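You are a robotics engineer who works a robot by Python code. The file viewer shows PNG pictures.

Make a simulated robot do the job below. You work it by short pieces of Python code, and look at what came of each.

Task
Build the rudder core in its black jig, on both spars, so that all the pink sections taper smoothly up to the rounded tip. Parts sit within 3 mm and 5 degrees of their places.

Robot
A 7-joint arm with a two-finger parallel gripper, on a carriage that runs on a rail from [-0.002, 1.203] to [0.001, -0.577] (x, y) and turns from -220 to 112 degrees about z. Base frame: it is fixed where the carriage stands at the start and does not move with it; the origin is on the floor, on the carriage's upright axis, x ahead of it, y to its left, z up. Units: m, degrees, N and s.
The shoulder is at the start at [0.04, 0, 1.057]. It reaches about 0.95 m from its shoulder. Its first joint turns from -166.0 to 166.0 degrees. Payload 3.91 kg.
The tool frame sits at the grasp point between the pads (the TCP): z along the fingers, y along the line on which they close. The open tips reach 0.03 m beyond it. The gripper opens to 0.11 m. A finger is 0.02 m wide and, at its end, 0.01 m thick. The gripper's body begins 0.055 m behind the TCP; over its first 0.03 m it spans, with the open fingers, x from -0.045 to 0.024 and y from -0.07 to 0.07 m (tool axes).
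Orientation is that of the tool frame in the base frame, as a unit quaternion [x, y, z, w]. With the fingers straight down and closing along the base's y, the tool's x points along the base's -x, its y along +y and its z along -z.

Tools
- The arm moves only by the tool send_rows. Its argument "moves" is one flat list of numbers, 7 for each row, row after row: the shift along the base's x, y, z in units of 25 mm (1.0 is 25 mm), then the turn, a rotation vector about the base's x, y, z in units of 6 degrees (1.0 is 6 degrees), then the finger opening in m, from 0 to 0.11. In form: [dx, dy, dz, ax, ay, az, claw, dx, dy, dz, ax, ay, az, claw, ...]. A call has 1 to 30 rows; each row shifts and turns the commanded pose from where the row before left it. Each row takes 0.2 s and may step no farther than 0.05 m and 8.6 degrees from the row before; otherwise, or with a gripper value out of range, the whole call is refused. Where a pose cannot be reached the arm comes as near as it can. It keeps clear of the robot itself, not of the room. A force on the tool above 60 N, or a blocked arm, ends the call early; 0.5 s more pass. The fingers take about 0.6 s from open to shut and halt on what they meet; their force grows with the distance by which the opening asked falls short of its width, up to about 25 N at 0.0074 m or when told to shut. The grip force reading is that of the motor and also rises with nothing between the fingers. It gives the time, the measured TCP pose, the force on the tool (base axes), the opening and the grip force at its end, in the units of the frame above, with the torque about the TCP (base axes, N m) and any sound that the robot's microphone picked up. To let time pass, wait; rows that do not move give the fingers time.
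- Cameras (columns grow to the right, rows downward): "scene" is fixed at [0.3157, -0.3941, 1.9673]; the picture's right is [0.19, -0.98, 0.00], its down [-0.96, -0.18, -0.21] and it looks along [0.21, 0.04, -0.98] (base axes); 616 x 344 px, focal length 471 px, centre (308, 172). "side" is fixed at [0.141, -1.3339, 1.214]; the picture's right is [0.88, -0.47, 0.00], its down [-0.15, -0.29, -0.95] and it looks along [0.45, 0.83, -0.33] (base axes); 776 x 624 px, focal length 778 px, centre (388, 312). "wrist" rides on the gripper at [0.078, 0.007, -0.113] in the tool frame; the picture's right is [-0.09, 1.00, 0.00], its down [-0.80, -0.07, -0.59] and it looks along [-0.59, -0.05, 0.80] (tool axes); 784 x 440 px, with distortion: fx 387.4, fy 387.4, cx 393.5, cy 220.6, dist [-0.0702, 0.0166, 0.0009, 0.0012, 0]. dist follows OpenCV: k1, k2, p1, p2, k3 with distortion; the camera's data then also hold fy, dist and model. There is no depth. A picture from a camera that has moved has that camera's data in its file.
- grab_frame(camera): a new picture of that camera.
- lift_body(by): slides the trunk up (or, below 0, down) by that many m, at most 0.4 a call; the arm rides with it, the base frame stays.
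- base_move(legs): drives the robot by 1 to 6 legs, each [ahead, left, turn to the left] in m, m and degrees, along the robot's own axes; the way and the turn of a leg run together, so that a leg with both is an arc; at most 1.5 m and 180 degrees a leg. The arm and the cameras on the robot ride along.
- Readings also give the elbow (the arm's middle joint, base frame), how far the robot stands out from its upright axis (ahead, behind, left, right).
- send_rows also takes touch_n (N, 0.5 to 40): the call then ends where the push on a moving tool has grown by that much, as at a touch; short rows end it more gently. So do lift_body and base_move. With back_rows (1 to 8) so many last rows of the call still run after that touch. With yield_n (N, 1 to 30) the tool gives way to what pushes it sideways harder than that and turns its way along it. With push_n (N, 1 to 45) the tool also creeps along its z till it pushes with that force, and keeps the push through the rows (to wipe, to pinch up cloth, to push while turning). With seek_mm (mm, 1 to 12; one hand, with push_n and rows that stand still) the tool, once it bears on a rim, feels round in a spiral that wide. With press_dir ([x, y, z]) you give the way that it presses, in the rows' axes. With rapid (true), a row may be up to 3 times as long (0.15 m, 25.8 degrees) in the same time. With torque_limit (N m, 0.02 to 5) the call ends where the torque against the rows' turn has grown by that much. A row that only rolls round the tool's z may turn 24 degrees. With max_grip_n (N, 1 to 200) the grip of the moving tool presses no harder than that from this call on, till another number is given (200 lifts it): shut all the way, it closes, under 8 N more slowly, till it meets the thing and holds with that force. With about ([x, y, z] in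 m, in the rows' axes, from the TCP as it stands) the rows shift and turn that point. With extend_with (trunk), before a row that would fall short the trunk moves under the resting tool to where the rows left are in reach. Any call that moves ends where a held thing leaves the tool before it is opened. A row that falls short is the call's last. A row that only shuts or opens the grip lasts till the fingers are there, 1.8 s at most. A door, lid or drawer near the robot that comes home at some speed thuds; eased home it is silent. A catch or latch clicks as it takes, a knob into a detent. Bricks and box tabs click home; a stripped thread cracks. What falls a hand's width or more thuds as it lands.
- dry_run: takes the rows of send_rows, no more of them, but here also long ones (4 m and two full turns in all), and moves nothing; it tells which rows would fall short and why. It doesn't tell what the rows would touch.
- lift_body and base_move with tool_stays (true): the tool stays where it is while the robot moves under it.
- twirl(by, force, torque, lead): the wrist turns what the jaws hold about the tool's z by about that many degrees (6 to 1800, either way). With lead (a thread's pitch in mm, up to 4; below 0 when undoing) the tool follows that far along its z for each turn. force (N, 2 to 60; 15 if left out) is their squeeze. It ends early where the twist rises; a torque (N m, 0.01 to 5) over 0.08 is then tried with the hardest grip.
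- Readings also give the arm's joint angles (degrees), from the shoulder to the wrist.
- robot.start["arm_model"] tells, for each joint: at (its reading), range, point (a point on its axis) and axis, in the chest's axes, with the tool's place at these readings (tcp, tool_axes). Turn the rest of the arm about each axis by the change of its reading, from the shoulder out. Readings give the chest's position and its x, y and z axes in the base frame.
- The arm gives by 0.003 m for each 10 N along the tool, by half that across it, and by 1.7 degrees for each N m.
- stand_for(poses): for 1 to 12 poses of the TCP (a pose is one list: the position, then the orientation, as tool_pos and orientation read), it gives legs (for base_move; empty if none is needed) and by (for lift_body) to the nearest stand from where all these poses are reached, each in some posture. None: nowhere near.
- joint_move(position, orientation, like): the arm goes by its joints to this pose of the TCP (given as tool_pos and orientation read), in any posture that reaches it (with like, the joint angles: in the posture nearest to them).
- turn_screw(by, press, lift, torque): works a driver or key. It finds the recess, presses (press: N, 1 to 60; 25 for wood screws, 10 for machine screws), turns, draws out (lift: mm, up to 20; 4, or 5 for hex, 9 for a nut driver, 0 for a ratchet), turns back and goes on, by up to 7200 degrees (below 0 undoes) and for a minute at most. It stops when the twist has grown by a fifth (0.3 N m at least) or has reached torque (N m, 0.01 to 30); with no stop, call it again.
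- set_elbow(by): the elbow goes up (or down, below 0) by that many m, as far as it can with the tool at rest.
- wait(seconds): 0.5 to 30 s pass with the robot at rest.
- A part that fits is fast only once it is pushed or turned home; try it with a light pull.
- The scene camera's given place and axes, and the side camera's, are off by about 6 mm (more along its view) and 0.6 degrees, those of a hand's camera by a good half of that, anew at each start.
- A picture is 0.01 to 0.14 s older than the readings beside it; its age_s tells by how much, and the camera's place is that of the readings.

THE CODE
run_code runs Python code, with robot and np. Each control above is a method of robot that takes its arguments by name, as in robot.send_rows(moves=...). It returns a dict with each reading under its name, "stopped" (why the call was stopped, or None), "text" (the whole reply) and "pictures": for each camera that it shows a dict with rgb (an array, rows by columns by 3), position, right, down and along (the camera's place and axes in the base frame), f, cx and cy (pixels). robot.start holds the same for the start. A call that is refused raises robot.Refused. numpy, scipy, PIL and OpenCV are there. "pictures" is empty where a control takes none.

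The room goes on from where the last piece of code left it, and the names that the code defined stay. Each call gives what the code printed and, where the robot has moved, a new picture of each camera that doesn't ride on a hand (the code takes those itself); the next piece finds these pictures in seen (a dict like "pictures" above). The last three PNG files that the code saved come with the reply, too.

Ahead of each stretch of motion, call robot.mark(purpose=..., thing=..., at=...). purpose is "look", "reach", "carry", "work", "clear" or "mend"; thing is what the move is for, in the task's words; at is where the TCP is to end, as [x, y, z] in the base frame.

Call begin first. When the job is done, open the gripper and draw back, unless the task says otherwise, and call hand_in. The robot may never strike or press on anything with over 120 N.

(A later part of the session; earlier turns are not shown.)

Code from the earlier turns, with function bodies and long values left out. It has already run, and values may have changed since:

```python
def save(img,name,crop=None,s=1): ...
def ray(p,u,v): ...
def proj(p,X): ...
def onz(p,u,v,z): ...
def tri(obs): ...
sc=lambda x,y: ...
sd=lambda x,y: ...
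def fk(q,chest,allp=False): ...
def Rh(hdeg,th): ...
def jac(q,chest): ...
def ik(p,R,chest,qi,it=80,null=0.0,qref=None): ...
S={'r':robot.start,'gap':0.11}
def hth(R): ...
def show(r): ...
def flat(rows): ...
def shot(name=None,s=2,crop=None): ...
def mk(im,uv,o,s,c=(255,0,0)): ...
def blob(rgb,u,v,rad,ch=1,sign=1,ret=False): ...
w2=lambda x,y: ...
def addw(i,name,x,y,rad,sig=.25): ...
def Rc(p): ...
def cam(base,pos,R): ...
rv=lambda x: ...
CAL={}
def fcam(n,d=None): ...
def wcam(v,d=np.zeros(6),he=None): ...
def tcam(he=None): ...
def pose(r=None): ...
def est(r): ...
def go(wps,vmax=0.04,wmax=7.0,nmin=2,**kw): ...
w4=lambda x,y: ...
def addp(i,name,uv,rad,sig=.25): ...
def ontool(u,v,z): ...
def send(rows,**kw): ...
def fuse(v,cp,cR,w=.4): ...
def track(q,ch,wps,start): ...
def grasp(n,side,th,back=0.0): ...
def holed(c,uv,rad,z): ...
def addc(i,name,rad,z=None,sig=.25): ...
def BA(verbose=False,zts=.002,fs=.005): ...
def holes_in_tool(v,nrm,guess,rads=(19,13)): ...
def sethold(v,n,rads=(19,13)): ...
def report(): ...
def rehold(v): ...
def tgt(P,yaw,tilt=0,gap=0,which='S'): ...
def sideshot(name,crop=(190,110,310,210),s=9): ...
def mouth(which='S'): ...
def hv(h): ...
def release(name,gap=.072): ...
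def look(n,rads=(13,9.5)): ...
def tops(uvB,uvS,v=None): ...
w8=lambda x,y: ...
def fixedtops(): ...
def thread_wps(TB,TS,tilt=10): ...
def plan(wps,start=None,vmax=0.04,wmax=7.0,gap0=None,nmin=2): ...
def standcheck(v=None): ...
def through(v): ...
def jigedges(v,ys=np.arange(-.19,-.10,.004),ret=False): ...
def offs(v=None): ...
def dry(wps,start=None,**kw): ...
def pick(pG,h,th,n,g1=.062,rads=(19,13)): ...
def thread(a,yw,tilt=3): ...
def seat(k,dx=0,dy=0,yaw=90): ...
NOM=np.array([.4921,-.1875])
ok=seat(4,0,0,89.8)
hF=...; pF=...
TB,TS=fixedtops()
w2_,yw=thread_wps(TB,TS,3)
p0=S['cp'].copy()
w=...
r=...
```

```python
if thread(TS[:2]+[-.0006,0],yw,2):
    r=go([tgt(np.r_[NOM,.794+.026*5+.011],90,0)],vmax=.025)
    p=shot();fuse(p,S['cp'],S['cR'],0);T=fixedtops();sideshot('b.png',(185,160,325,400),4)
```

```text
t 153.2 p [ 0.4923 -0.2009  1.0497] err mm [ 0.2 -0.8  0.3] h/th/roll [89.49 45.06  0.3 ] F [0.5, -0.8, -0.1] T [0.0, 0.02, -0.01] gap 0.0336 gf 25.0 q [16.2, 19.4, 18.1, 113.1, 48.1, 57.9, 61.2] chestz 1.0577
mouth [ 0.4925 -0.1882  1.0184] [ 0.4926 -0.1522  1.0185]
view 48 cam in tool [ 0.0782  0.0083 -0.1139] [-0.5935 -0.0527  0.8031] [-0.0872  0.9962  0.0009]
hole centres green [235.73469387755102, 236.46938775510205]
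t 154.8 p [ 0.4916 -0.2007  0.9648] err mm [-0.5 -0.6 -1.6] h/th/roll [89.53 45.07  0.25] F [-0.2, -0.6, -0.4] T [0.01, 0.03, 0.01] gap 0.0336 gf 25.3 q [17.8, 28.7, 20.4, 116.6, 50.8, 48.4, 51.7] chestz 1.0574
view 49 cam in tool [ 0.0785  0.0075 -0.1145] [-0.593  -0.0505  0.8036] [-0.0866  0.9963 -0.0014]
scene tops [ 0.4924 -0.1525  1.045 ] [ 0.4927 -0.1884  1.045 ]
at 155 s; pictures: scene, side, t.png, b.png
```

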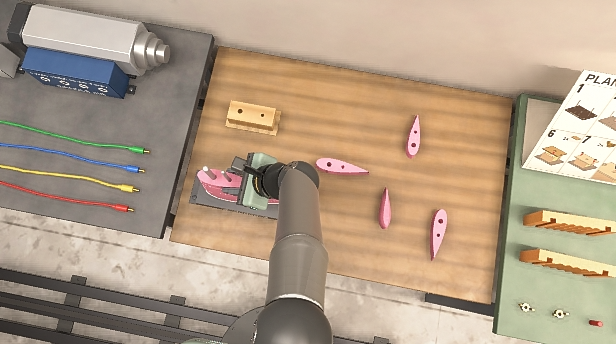

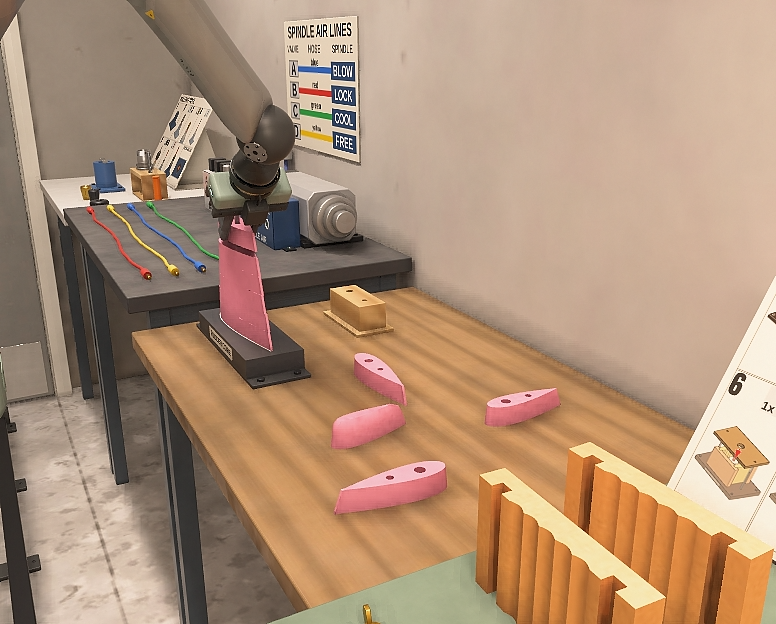

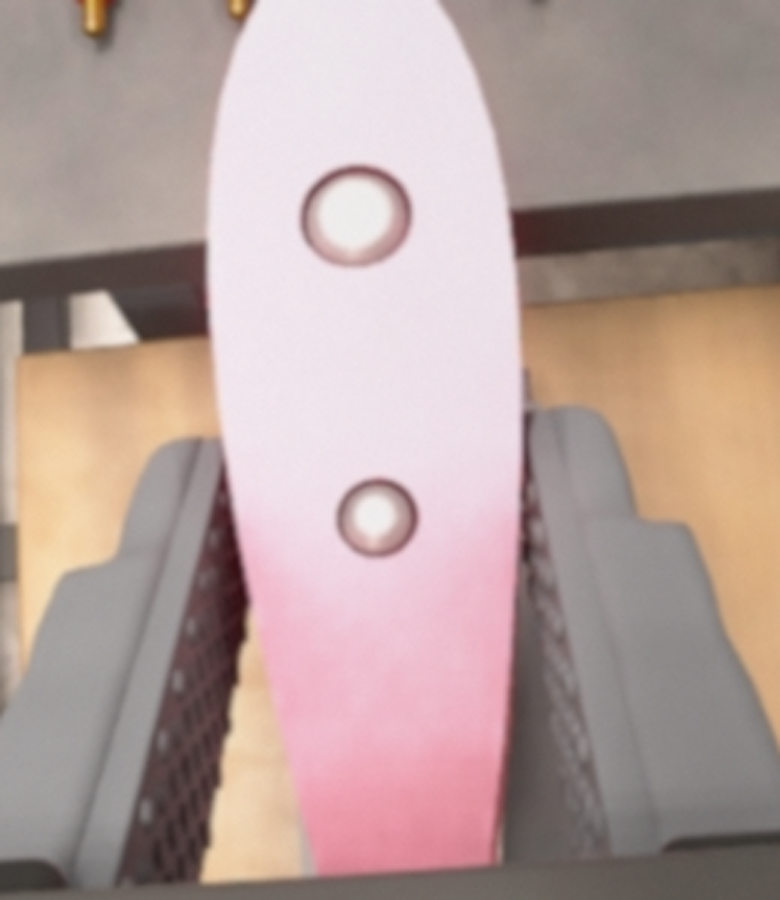

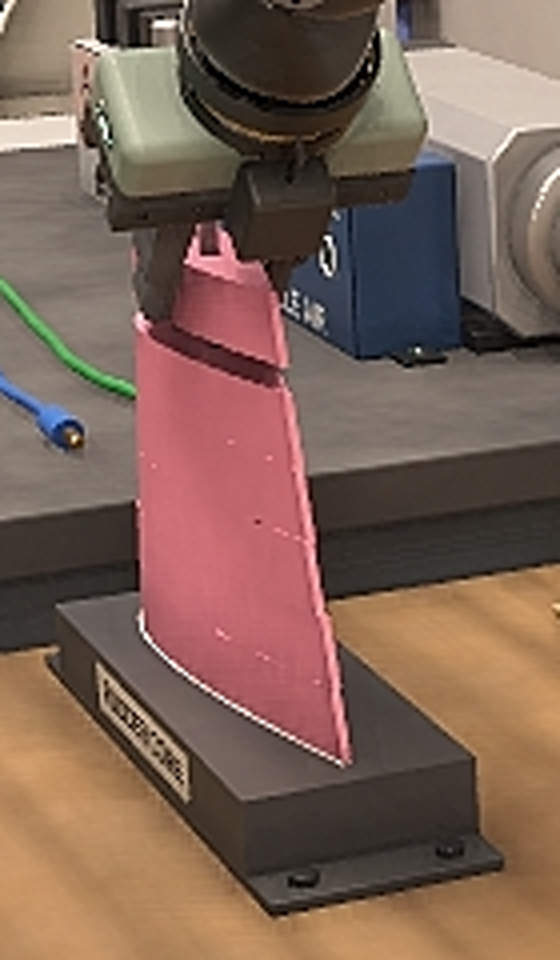

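```python
ok=seat(5,0,.0005,90)
if ok:
    release('sixth pink section',.056)
    pB,hB=grasp('B',0,45,.006);print(pB,hB)
    p0=S['cp'].copy()
    w=[(p0+[0,-.05,.03],90,45,.056,.025),((.545,-.36,.975),90,45,.056),((.605,-.435,.89),hB,45,.056),(pB+[0,-.004,.06],hB,45,.054,.02)]
    if 'every row' in dry(w+[(pB,hB,45,.05)])['text']:
        robot.mark(purpose='reach',thing='seventh pink section',at=[float(x) for x in pB])
        r=go(w)
        p=shot('a.png');fuse(p,S['cp'],S['cR']);L=look('B');fixedtops()
        c=wcam(p);print('nose',onz(c,*w2(775,150),CAL['zs']))
```

```text
t 156.4 p [ 0.4919 -0.1998  0.9546] err mm [-0.2 -0.2  0. ] h/th/roll [89.53 45.04  0.3 ] F [0.7, -0.9, 0.0] T [0.06, -0.01, -0.01] gap 0.0336 gf 25.0 q [17.7, 29.9, 20.5, 116.8, 51.3, 47.2, 50.5] chestz 1.0574
  >> 6 rows ["stopped in row 6: the force on the tool changed by as much as was asked; the commanded pose now lies on the row's line, as far along as the tool got"]
mouth [ 0.4921 -0.1871  0.9233] [ 0.4922 -0.1511  0.9234] expected z 0.924
t 157.0 p [ 0.4919 -0.1991  0.9557] err mm [-0.2  0.5  1. ] h/th/roll [89.5  45.06  0.33] F [1.0, 0.0, 0.8] T [-0.05, 0.04, 0.01] gap 0.0559 gf 0.0 q [17.7, 29.9, 20.6, 116.8, 51.4, 47.1, 50.5] chestz 1.0574
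  >> 1 rows ['mean force: [-0.16, -0.48, 0.35]']
[ 0.6125 -0.4364  0.789 ] 90.34633457298804
15 rows: every row is in reach
t 160.2 p [ 0.6141 -0.4399  0.8491] err mm [1.6 0.6 0.1] h/th/roll [90.58 44.95 -0.01] F [0.2, 0.2, 0.2] T [-0.02, 0.0, 0.01] gap 0.0538 gf 0.1 q [28.2, 59.2, 8.5, 76.1, 35.8, 69.6, 46.6] chestz 1.0574
view 50 cam in tool [ 0.0791  0.0061 -0.113 ] [-0.5906 -0.0522  0.8052] [-0.0881  0.9961 -0.0001]
B_B [ 0.6109 -0.3954] diff mm [-1.4 -0.9] [12.18 12.3 ]
B_S [ 0.6111 -0.4311] diff mm [-1.3 -0.7] [8.26 8.42]
spacing 35.72
scene tops [ 0.4927 -0.1516  1.045 ] [ 0.4925 -0.1876  1.045 ]
nose [ 0.6134 -0.36    0.7855]
at 160 s; pictures: scene, side, a.png
```

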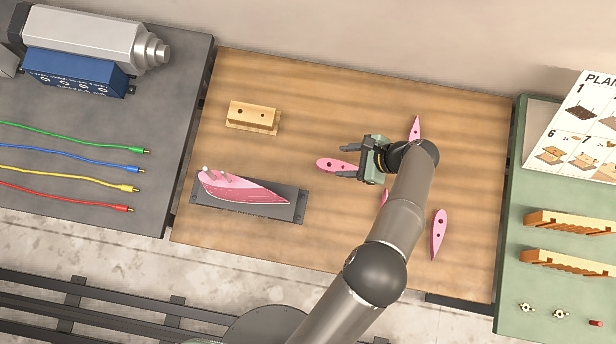

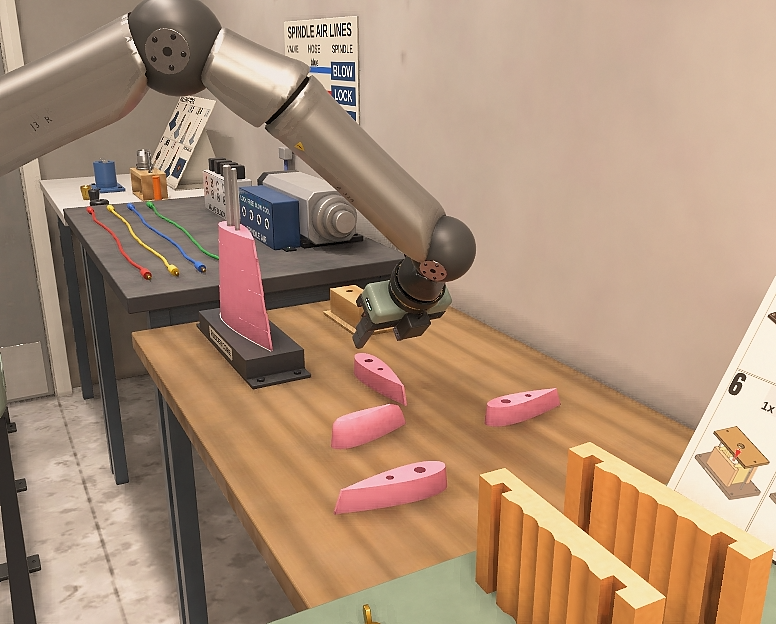

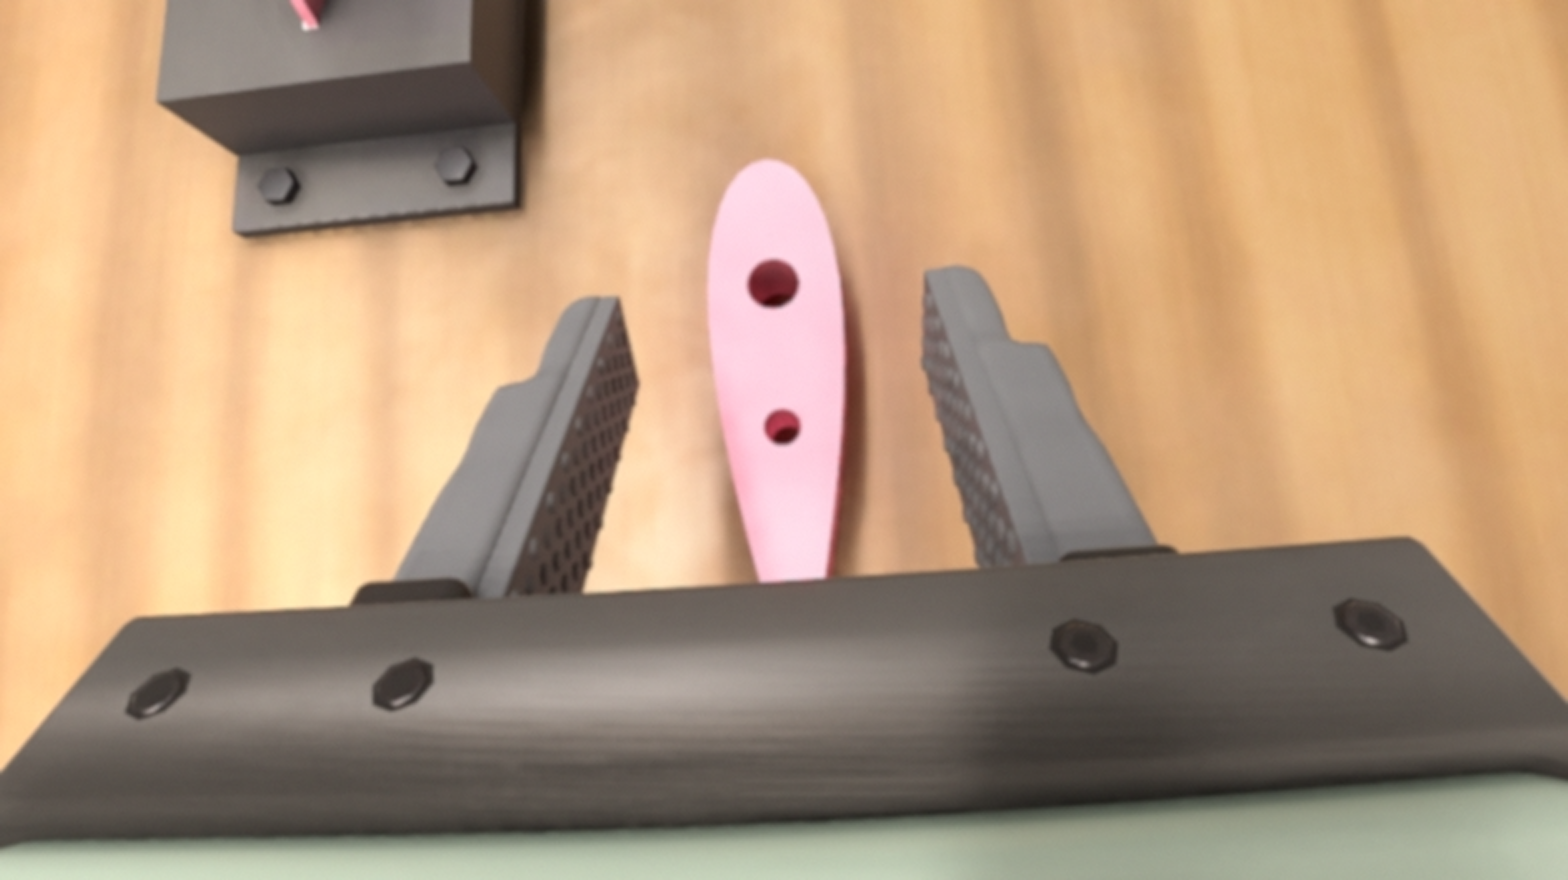

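```python
r=pick(pB+[-.002,-.0007,0],hB,45,'B',.048)
TB,TS=fixedtops();w2_,yw=thread_wps(TB,TS,3)
p0=S['cp'].copy()
w=[(p0+[-.001,0,.05],hB,45,0,.025),((.585,-.41,.98),90,46,0),((.52,-.32,1.095),90,47,0),tgt((TS[0],TS[1]-.02,1.068),yw,3)+(.03,),tgt((TS[0],TS[1],1.052),yw,3)+(.012,)]
robot.mark(purpose='carry',thing='seventh pink section',at=[.492,-.194,.982])
if .024<r['finger_gap']<.036 and 'every row' in dry(w)['text']:
    r=go(w);print('mouth',mouth(),mouth('B'))
    p=shot('a.png',2);fuse(p,S['cp'],S['cR']);standcheck()
```

```text
t 162.1 p [ 0.6108 -0.4366  0.7879] err mm [ 0.3  0.6 -1.1] h/th/roll [90.53 45.1   0.31] F [0.7, -0.2, -0.9] T [0.02, -0.04, -0.01] gap 0.0481 gf 0.0 q [28.3, 65.4, 8.7, 74.9, 36.3, 65.7, 43.1] chestz 1.0574
t 162.9 p [ 0.6108 -0.4368  0.7882] err mm [ 0.3  0.3 -0.8] h/th/roll [90.   45.07  0.34] F [0.2, -0.5, -0.3] T [-0.02, 0.01, 0.0] gap 0.0319 gf 25.7 q [28.4, 65.2, 8.7, 75.2, 36.6, 65.3, 43.2] chestz 1.0574
  >> 1 rows ['mean force: [0.0, -0.14, 0.12]']
view 51 cam in tool [ 0.0782  0.0063 -0.1147] [-0.5928 -0.0528  0.8037] [-0.0872  0.9962  0.0011]
scale 1.0090 diam [12.56 12.59  8.58  8.68]
in hand (h,left,up) mm: thick [41.62  0.24 -4.09] thin [ 5.62 -0.   -4.09] yaw 0.38 th 45.04
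scene tops [ 0.4927 -0.1516  1.045 ] [ 0.4925 -0.1877  1.045 ]
17 rows: every row is in reach
t 166.8 p [ 0.4928 -0.1943  1.0811] err mm [ 0.3  0.6 -0.6] h/th/roll [89.47 48.01  0.06] F [0.8, 1.0, -0.1] T [0.01, 0.01, 0.01] gap 0.0319 gf 24.7 q [16.4, 17.4, 18.1, 111.4, 50.1, 62.1, 62.7] chestz 1.0574
mouth [ 0.4929 -0.1871  1.0514] [ 0.4929 -0.1511  1.0532]
view 52 cam in tool [ 0.0778  0.0079 -0.1147] [-0.5915 -0.0519  0.8047] [-0.0905  0.9959 -0.0023]
stand hole check mm [-1.5  0.8  0. ]
at 167 s; pictures: scene, side, g.png, a.png
```

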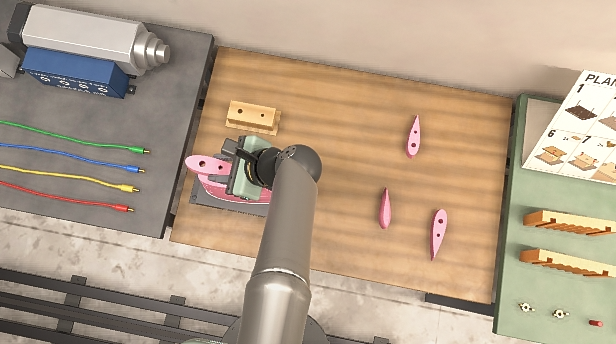

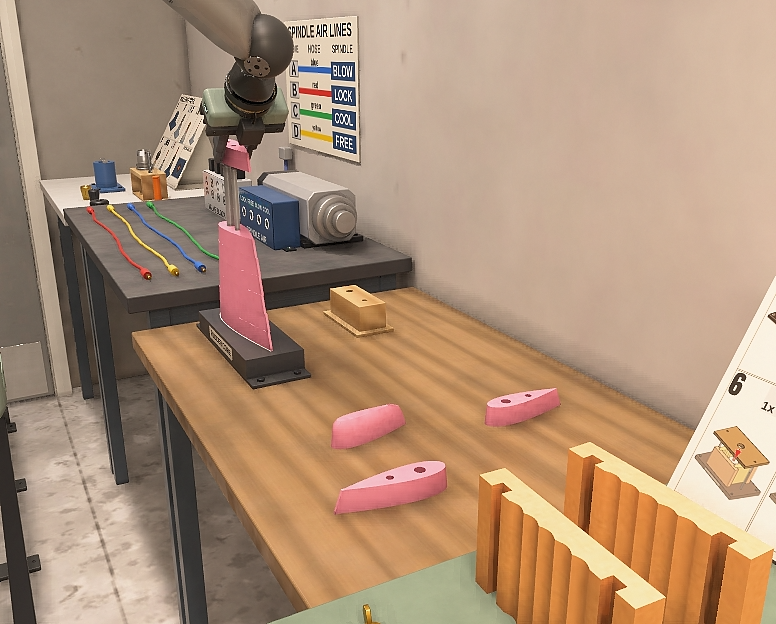

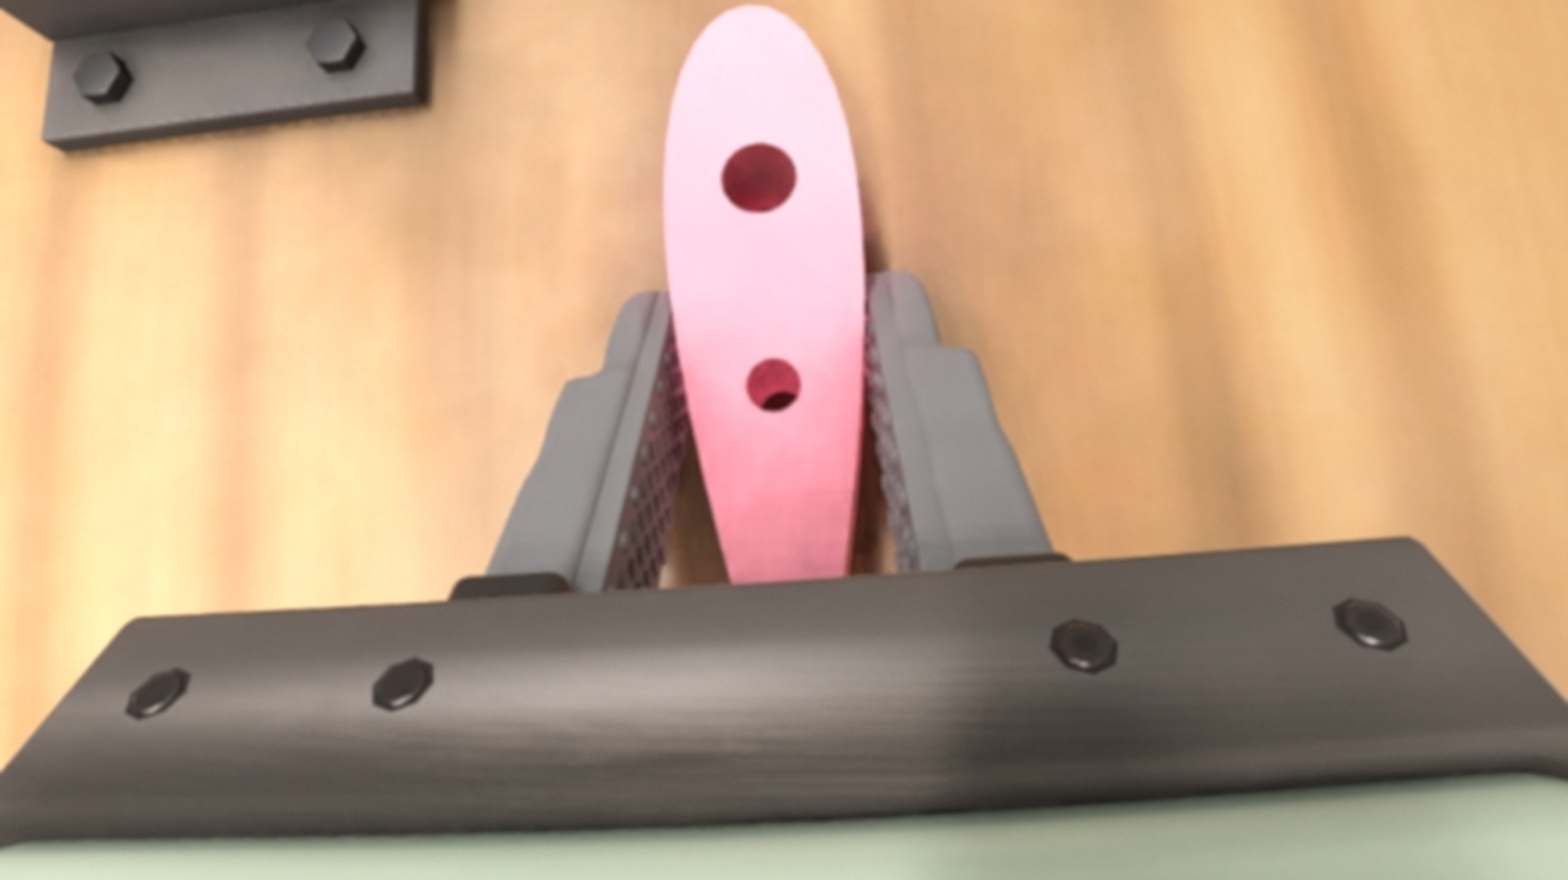

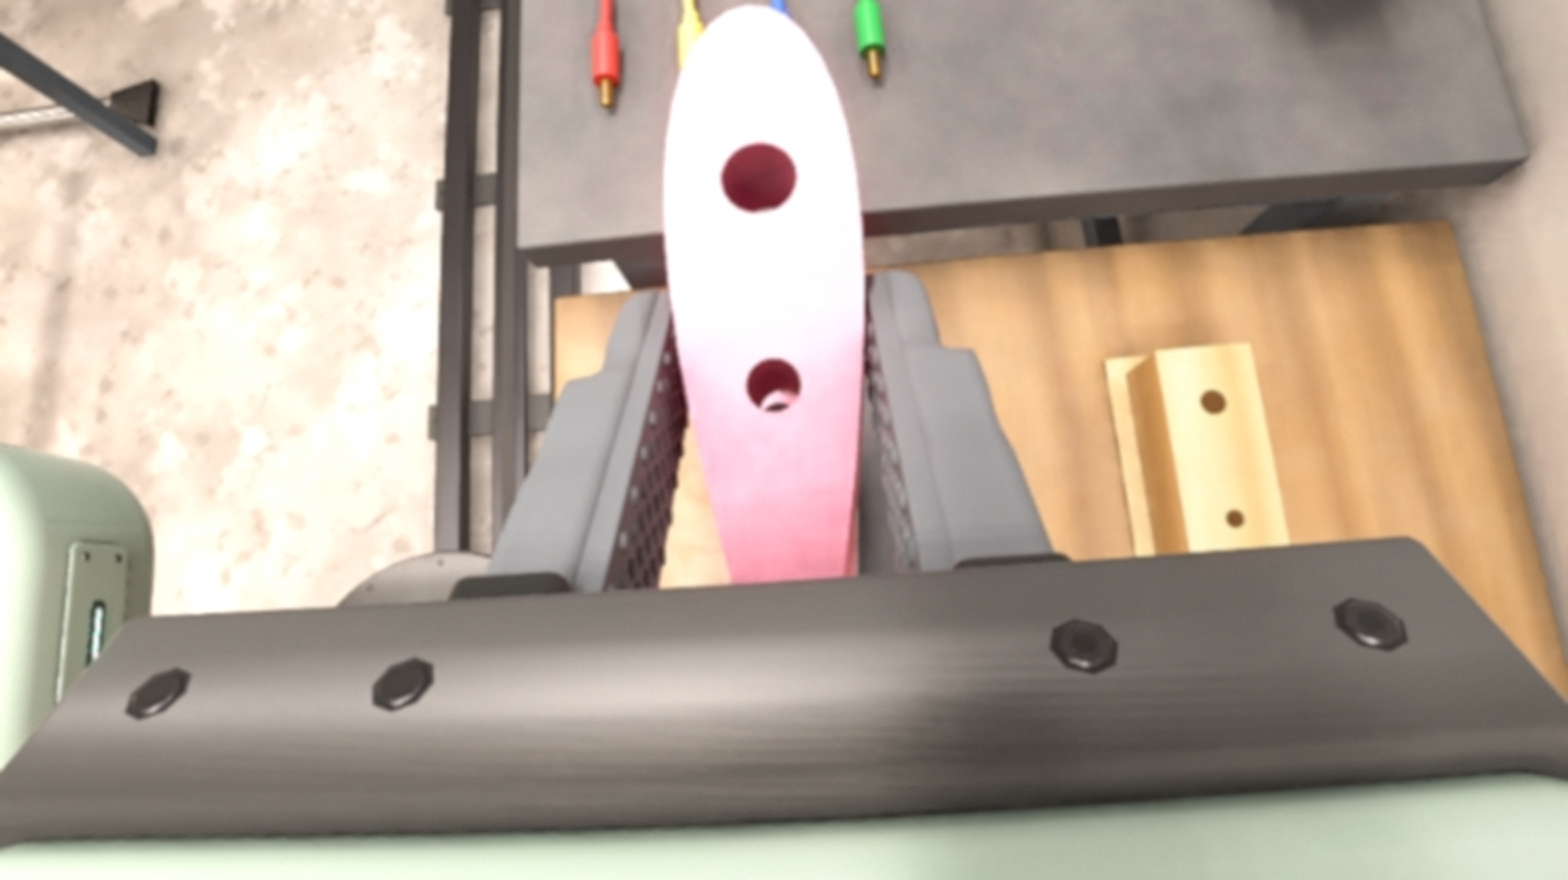

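```python
ok=thread(TS[:2]+[-.0004,0],yw,2)
if ok:
    r=go([tgt(np.r_[NOM,.794+.026*6+.010],90,0)],vmax=.02);T=fixedtops()
    ok=np.linalg.norm(r['contact_force'])<3 and seat(6,0,.0003,90)
if ok:
    sideshot('b.png',(185,140,325,400),4)
    release('seventh pink section',.054)
    pH,hH=grasp('H',0,45,.003);print(pH,hH)
    p0=S['cp'].copy()
    w=[(p0+[0,-.055,.03],89,45,.054,.025),((.49,-.46,.985),45,45,.054),((.482,-.66,.895),2,45,.054),(pH+[-.004,0,.06],hH,45,.052,.02)]
    if 'every row' in dry(w+[(pH,hH,45,.048)])['text']:
        robot.mark(purpose='reach',thing='eighth pink section',at=[float(x) for x in pH])
        r=go(w)
        p=shot('a.png');fuse(p,S['cp'],S['cR']);L=look('H');fixedtops()
```

```text
t 168.9 p [ 0.492  -0.1932  1.0478] err mm [-0.2 -0.  -0.3] h/th/roll [89.43 45.08  0.3 ] F [0.2, 0.5, -0.1] T [0.03, 0.01, -0.01] gap 0.0319 gf 25.0 q [16.8, 19.7, 20.0, 113.2, 48.0, 56.7, 61.9] chestz 1.0572
mouth [ 0.4921 -0.1875  1.0177] [ 0.4922 -0.1515  1.0177]
view 53 cam in tool [ 0.0784  0.0074 -0.1134] [-0.5925 -0.0541  0.8038] [-0.0888  0.996   0.0015]
hole centres green [254.71428571428572, 254.53061224489795]
t 170.2 p [ 0.4924 -0.1936  0.9893] err mm [ 0.2 -0.5 -0.8] h/th/roll [89.49 45.    0.27] F [0.1, -0.7, 0.7] T [-0.01, 0.01, 0.0] gap 0.0319 gf 24.5 q [16.7, 25.8, 20.1, 115.8, 50.3, 50.4, 55.0] chestz 1.0572
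scene tops [ 0.4935 -0.1519  1.045 ] [ 0.4937 -0.1875  1.045 ]
t 171.8 p [ 0.4931 -0.1937  0.9799] err mm [ 0.9 -0.9  0. ] h/th/roll [89.41 45.04  0.3 ] F [0.2, 0.4, 1.0] T [0.02, 0.03, -0.01] gap 0.0319 gf 25.0 q [16.7, 26.9, 20.1, 116.1, 50.8, 49.4, 53.8] chestz 1.0572
  >> 6 rows ["stopped in row 5: the force on the tool changed by as much as was asked; the commanded pose now lies on the row's line, as far along as the tool got"]
mouth [ 0.4932 -0.1881  0.9499] [ 0.4933 -0.1521  0.9498] expected z 0.9500000000000001
t 172.3 p [ 0.4931 -0.1937  0.9799] err mm [ 0.9 -0.9 -0. ] h/th/roll [89.38 45.09  0.24] F [0.2, 1.4, 0.4] T [0.0, 0.01, 0.03] gap 0.0541 gf 0.0 q [16.7, 26.9, 20.1, 116.1, 50.8, 49.4, 53.8] chestz 1.0572
  >> 1 rows ['mean force: [-0.04, -0.37, 0.2]']
[ 0.4822 -0.6955  0.789 ] -2.1788587101018613
23 rows: every row is in reach
t 177.6 p [ 0.4788 -0.6962  0.8501] err mm [ 0.6 -0.7  1.1] h/th/roll [-2.06 45.19  0.4 ] F [-0.1, 0.6, -1.2] T [0.03, 0.0, 0.01] gap 0.0525 gf 0.0 q [49.5, 42.4, -0.7, 114.9, 108.0, 33.8, 30.8] chestz 1.0572
view 54 cam in tool [ 0.0792  0.0068 -0.1137] [-0.5913 -0.0532  0.8046] [-0.0875  0.9962  0.0015]
H_B [ 0.5193 -0.6971] diff mm [-1.9 -0.1] [12.25 12.34]
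H_S [ 0.4837 -0.6957] diff mm [-1.5 -0. ] [8.28 8.34]
spacing 35.56
scene tops [ 0.4918 -0.152   1.045 ] [ 0.4921 -0.1881  1.045 ]
at 178 s; pictures: scene, side, t.png, b.png, a.png
```

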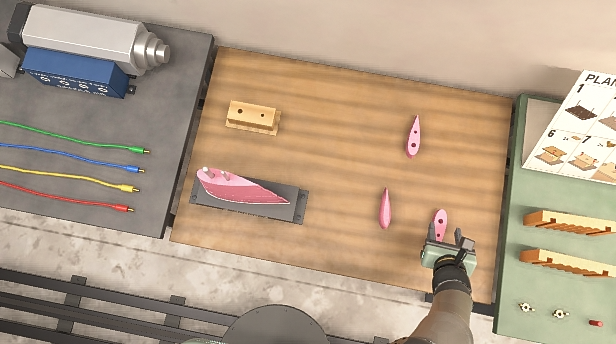

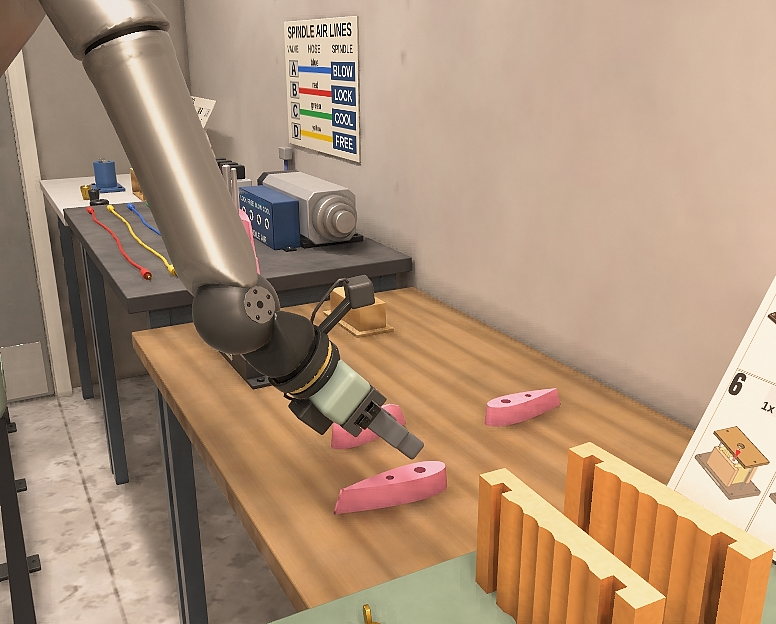

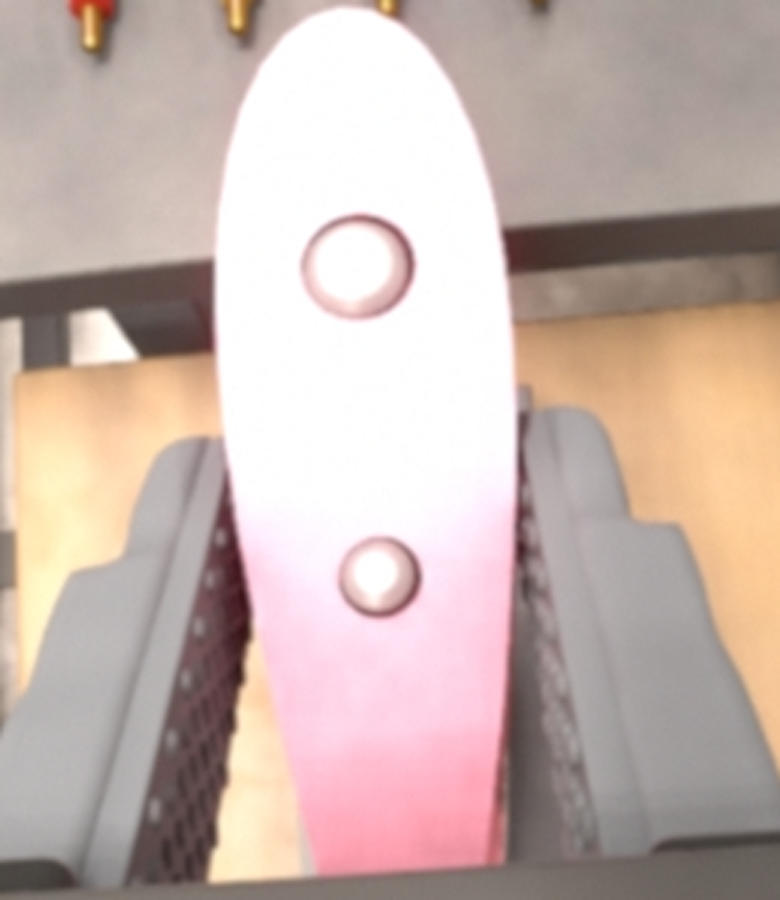

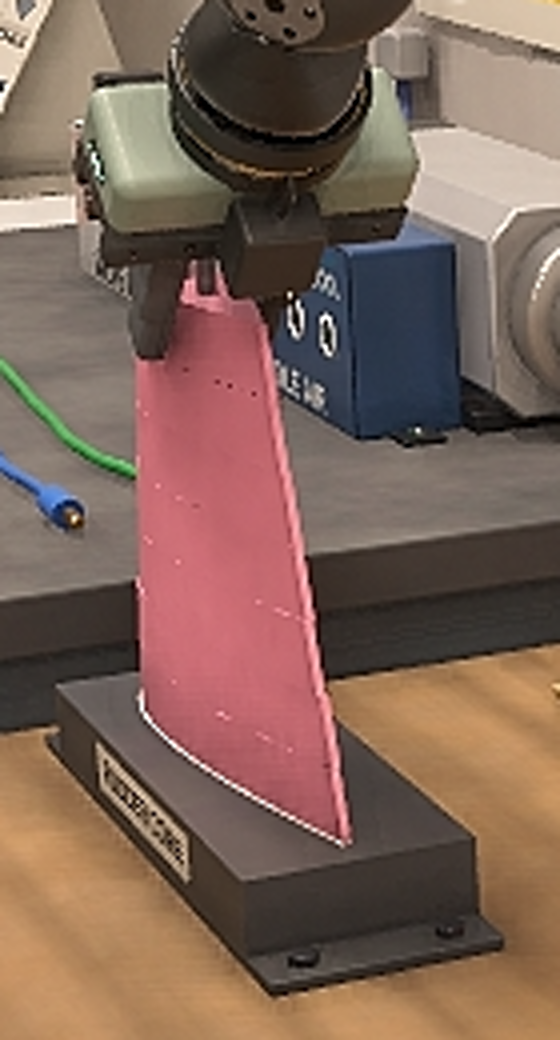

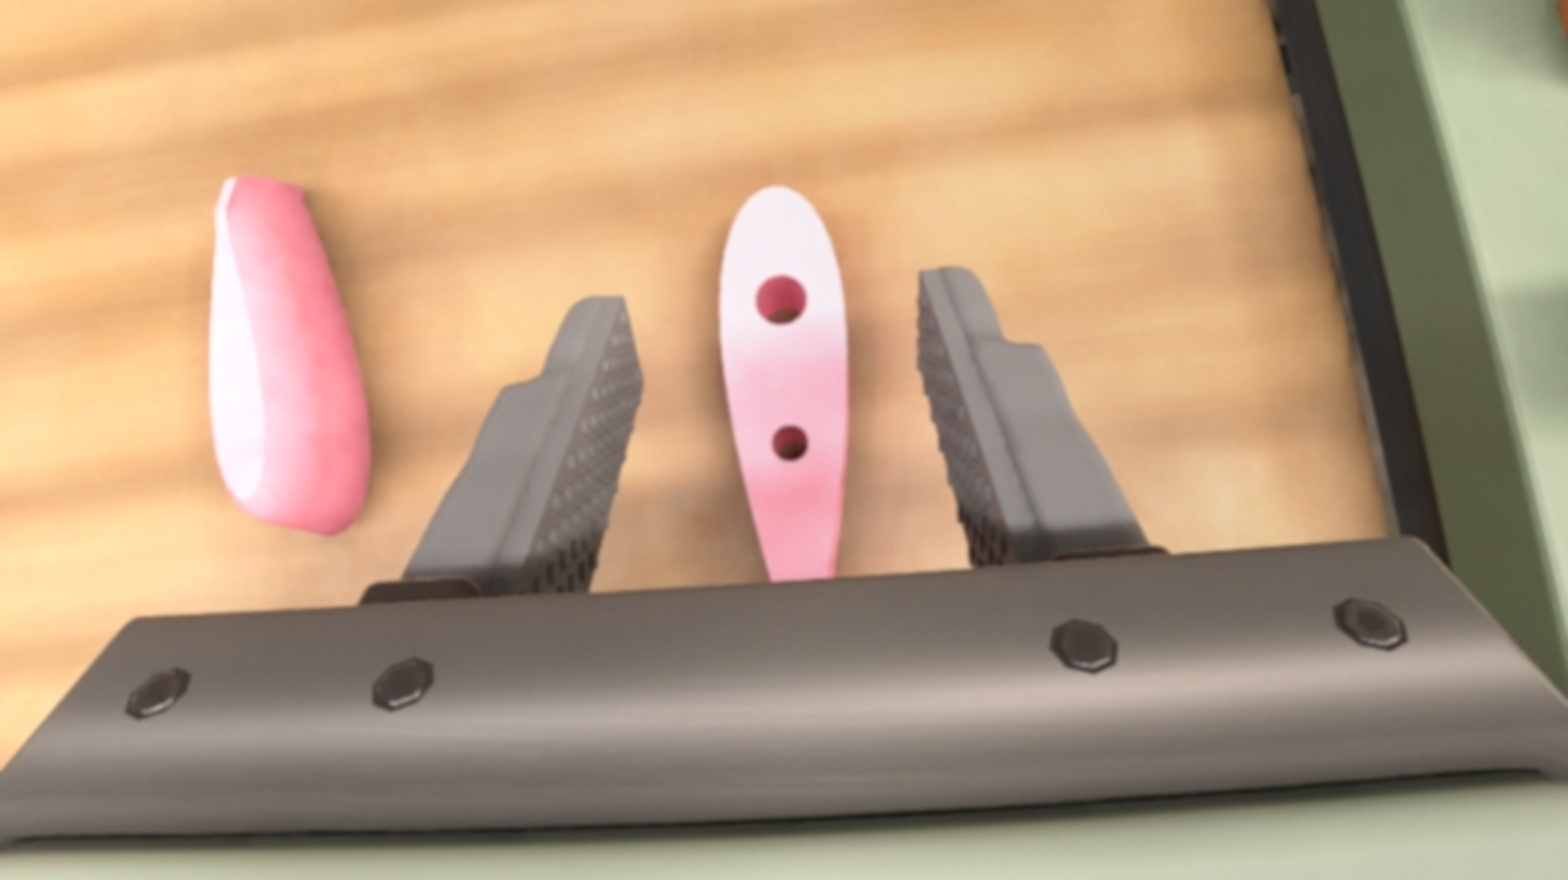

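```python
r=pick(pH+[-.001,0,-.0005],hH,45,'H',.046)
TB,TS=fixedtops();w2_,yw=thread_wps(TB,TS,3)
p0=S['cp'].copy()
w=[(p0+[0,.002,.05],hH,45,0,.025),((.49,-.62,.95),15,45,0),((.495,-.46,1.07),58,46,0),((.493,-.32,1.102),86,47,0),tgt((TS[0],TS[1]-.02,1.068),yw,3)+(.03,),tgt((TS[0],TS[1],1.052),yw,3)+(.012,)]
robot.mark(purpose='carry',thing='eighth pink section',at=[.492,-.191,1.007])
if .022<r['finger_gap']<.034 and 'every row' in dry(w)['text']:
    r=go(w);print('mouth',mouth(),mouth('B'))
    p=shot('a.png',2);fuse(p,S['cp'],S['cR']);standcheck()
```

```text
t 179.9 p [ 0.4824 -0.6946  0.788 ] err mm [ 1.2  0.9 -0.5] h/th/roll [-2.26 44.93  0.46] F [0.4, -0.5, 0.0] T [-0.01, 0.02, 0.0] gap 0.0464 gf 0.1 q [48.0, 51.0, -1.7, 112.2, 116.6, 36.2, 21.8] chestz 1.0572
t 180.9 p [ 0.4823 -0.6952  0.7875] err mm [ 1.1  0.3 -1. ] h/th/roll [-2.21 44.98  0.32] F [-0.3, -0.2, 0.5] T [-0.01, 0.0, 0.02] gap 0.0306 gf 25.1 q [48.1, 51.1, -1.7, 112.2, 116.5, 36.3, 21.8] chestz 1.0572
  >> 1 rows ['mean force: [-0.17, 0.16, -0.02]']
view 55 cam in tool [ 0.079   0.0069 -0.1142] [-0.5929 -0.0504  0.8036] [-0.0871  0.9962 -0.0016]
scale 1.0104 diam [12.6  12.66  8.57  8.7 ]
in hand (h,left,up) mm: thick [38.22  0.21 -3.71] thin [ 2.22  0.2  -3.71] yaw 0.02 th 44.99
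scene tops [ 0.4918 -0.152   1.045 ] [ 0.492  -0.1881  1.045 ]
23 rows: every row is in reach
t 186.0 p [ 0.492  -0.1913  1.0815] err mm [-0.3  0.5 -0. ] h/th/roll [90.   47.72 -0.  ] F [1.1, -0.1, -1.1] T [0.03, 0.0, 0.03] gap 0.0306 gf 25.0 q [18.1, 17.7, 20.7, 111.3, 49.0, 61.5, 63.5] chestz 1.0573
mouth [ 0.4917 -0.1877  1.0519] [ 0.4917 -0.1517  1.0537]
view 56 cam in tool [ 0.0784  0.0059 -0.1128] [-0.5922 -0.052   0.8042] [-0.0885  0.996  -0.0008]
stand hole check mm [-0.2  1.1  0. ]
at 186 s; pictures: scene, side, g.png, a.png
```

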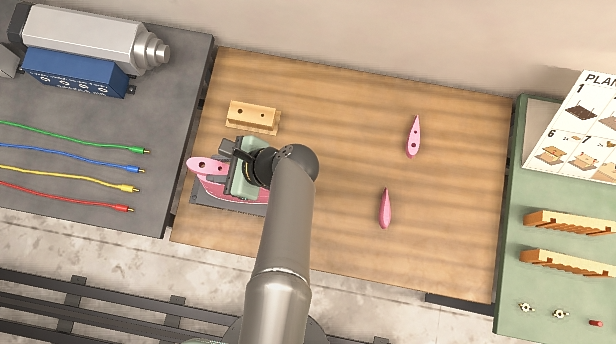

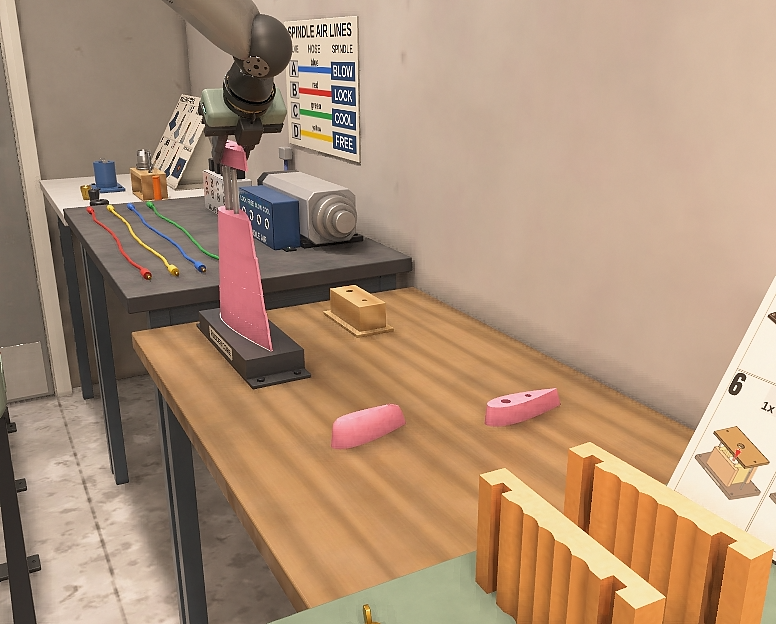

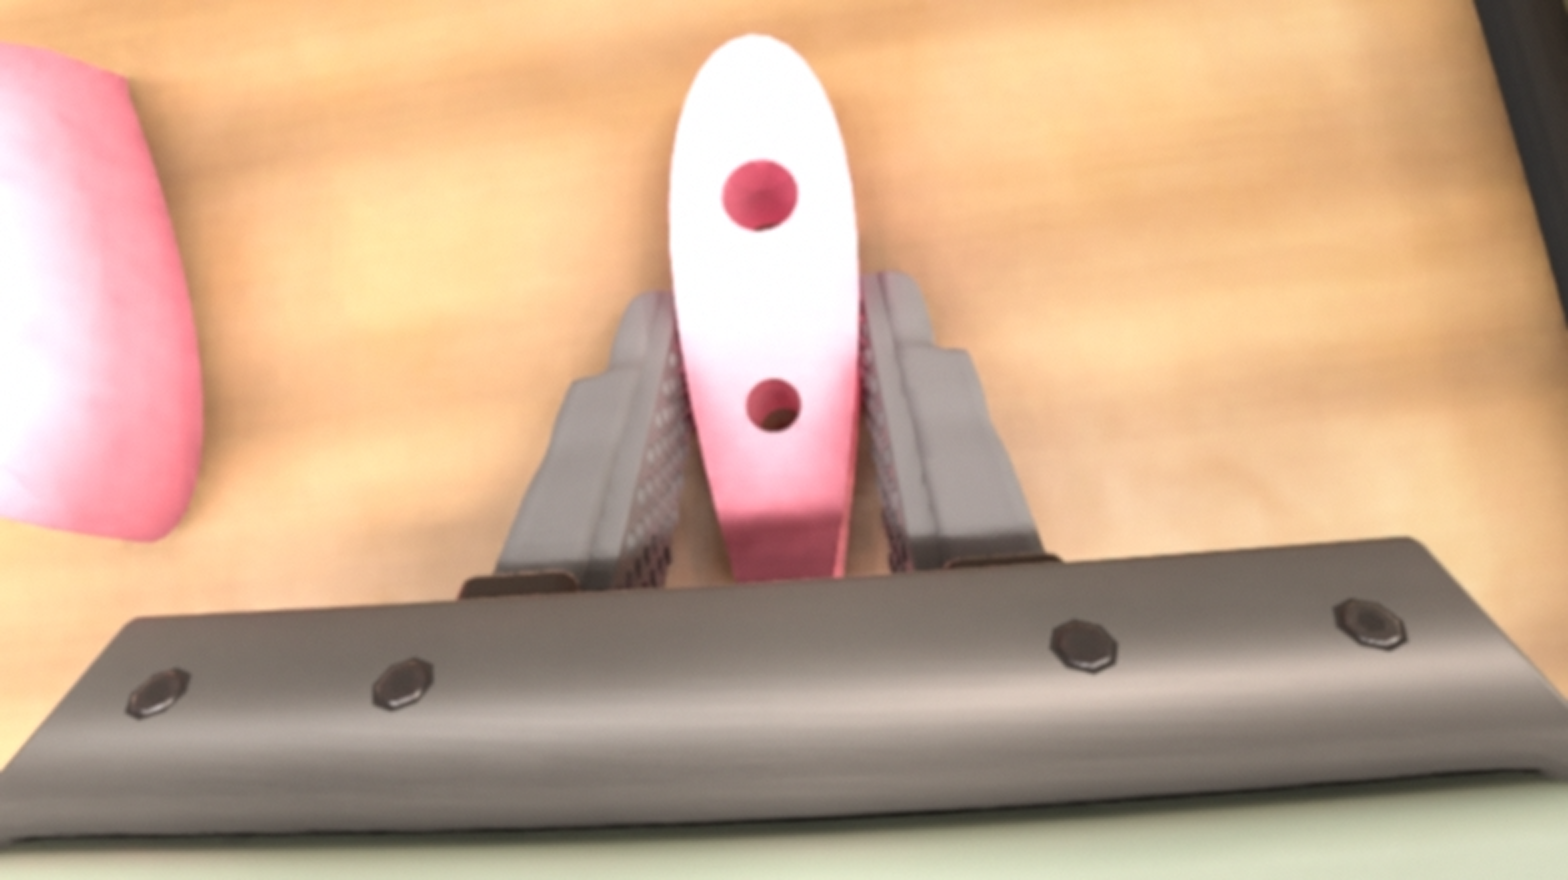

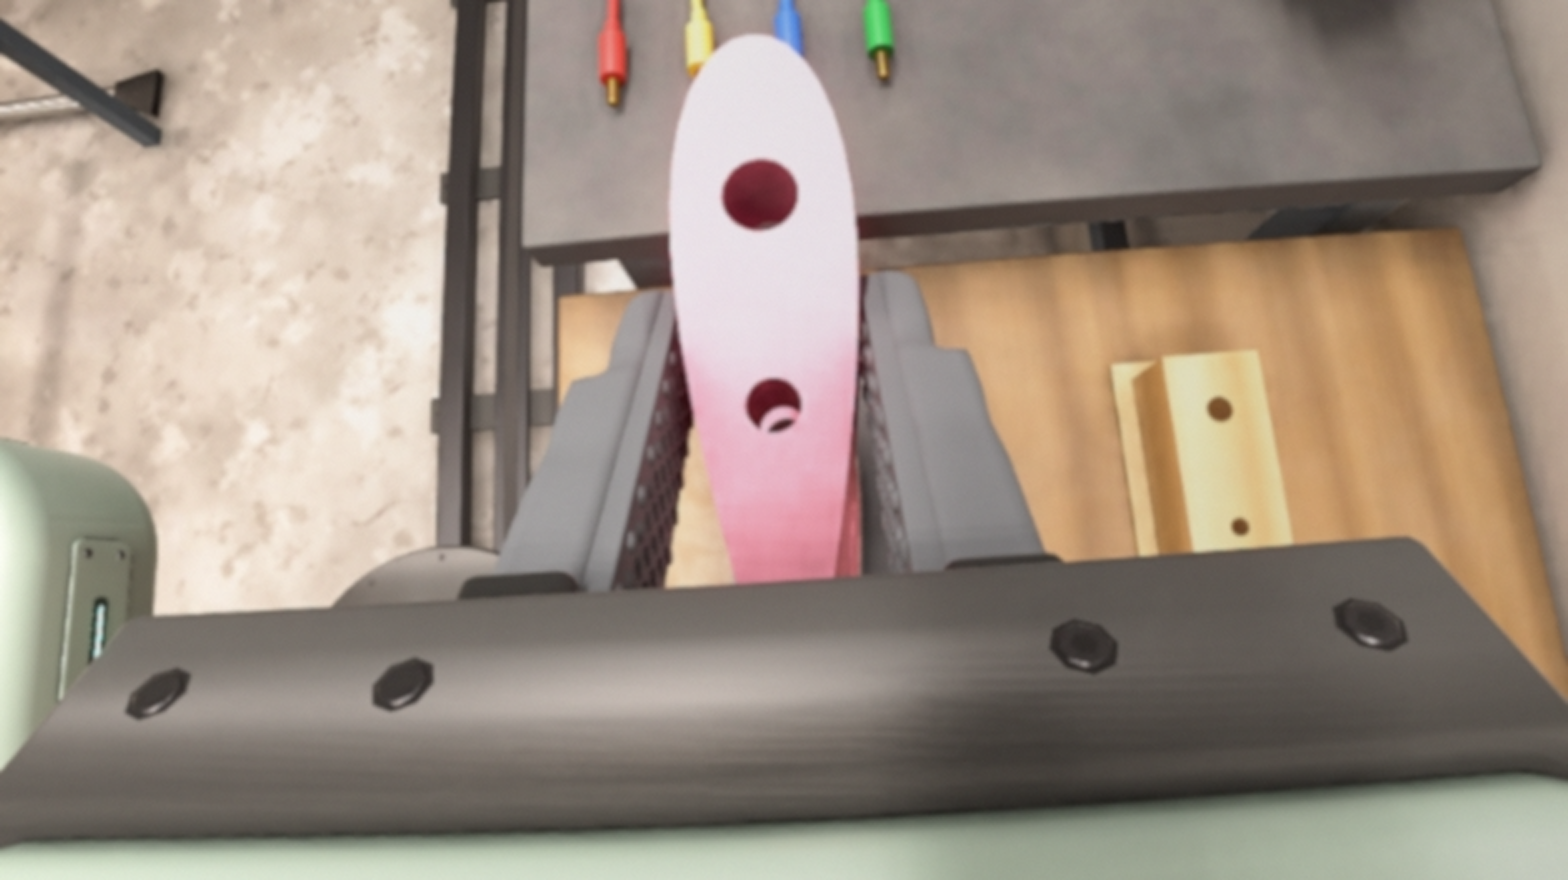

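```python
ok=thread(TS[:2]+[.0003,.0004],yw,2)
if ok:
    r=go([tgt(np.r_[NOM,.794+.026*7+.010],90,0)],vmax=.015);T=fixedtops()
    ok=np.linalg.norm(r['contact_force'])<3 and seat(7,0,.0003,90)
if ok:
    sideshot('b.png',(185,120,325,400),3.5)
    release('eighth pink section',.052)
    pD,hD=grasp('D',0,0,-.023);hD%=360;pD[2]=.7935;print(pD,hD)
    p0=S['cp'].copy()
    w=[(p0+[0,-.055,.03],91,44,.052,.025),((.58,-.44,1.0),135,20,.052),((.70,-.585,.90),176,2,.052),(pD+[0,0,.06],hD,0,.05,.02)]
    if 'every row' in dry(w+[(pD,hD,0,.046)])['text']:
        robot.mark(purpose='reach',thing='ninth pink section',at=[float(x) for x in pD])
        r=go(w)
        p=shot('a.png');fuse(p,S['cp'],S['cR']);L=look('D',(12,8.5));fixedtops()
```

```text
t 188.1 p [ 0.4927 -0.1893  1.0462] err mm [ 0.3  0.5 -1.6] h/th/roll [90.05 44.88  0.08] F [0.4, -0.1, 0.7] T [0.0, -0.02, 0.02] gap 0.0306 gf 24.9 q [16.4, 20.2, 20.2, 112.8, 47.4, 56.7, 62.4] chestz 1.0573
mouth [ 0.4925 -0.1871  1.0164] [ 0.4924 -0.1511  1.0164]
view 57 cam in tool [ 0.0778  0.0072 -0.1146] [-0.5922 -0.0537  0.8041] [-0.0882  0.9962  0.0017]
hole centres green [254.6734693877551, 254.59183673469389]
t 189.5 p [ 0.4927 -0.1896  1.0138] err mm [ 0.3  0.1 -1.9] h/th/roll [90.1  44.85  0.13] F [-0.2, 1.4, 0.3] T [-0.06, -0.03, -0.01] gap 0.0306 gf 25.1 q [16.3, 23.4, 20.3, 114.3, 48.5, 53.2, 58.7] chestz 1.0573
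scene tops [ 0.4933 -0.1514  1.045 ] [ 0.4928 -0.187   1.045 ]
t 191.1 p [ 0.4929 -0.1893  1.0059] err mm [0.5 0.1 0. ] h/th/roll [90.06 44.87  0.1 ] F [0.2, 0.9, 0.8] T [0.03, 0.02, -0.01] gap 0.0306 gf 24.6 q [16.3, 24.3, 20.3, 114.7, 48.9, 52.3, 57.7] chestz 1.0573
  >> 6 rows ["stopped in row 5: the force on the tool changed by as much as was asked; the commanded pose now lies on the row's line, as far along as the tool got"]
mouth [ 0.4927 -0.1871  0.9762] [ 0.4926 -0.1511  0.9761] expected z 0.976
t 191.7 p [ 0.493  -0.1894  1.0058] err mm [ 0.6  0.  -0.1] h/th/roll [90.03 44.84  0.13] F [0.8, -0.4, -0.6] T [0.0, 0.0, 0.02] gap 0.0525 gf 0.0 q [16.3, 24.3, 20.3, 114.7, 48.9, 52.2, 57.7] chestz 1.0573
  >> 1 rows ['mean force: [-0.03, 0.11, 0.22]']
[ 0.7183 -0.6015  0.7935] 180.03761813566328
24 rows: every row is in reach
t 196.2 p [ 0.7178 -0.6026  0.853 ] err mm [-0.5 -1.1 -0.5] h/th/roll [179.9    0.1    0.31] F [0.3, 0.3, -0.1] T [0.01, -0.01, 0.0] gap 0.0507 gf 0.1 q [24.9, 73.3, 12.2, 35.0, -12.0, 72.6, -17.6] chestz 1.0573
view 58 cam in tool [ 0.0789  0.0064 -0.1128] [-0.5931 -0.0534  0.8034] [-0.088   0.9962  0.0012]
D_B [ 0.7063 -0.6013] diff mm [1.  0.2] [12.37 12.5 ]
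D_S [ 0.7421 -0.601 ] diff mm [0.8 0.5] [8.39 8.48]
spacing 35.77
scene tops [ 0.492  -0.1517  1.045 ] [ 0.4925 -0.188   1.045 ]
at 196 s; pictures: scene, side, t.png, b.png, a.png
```

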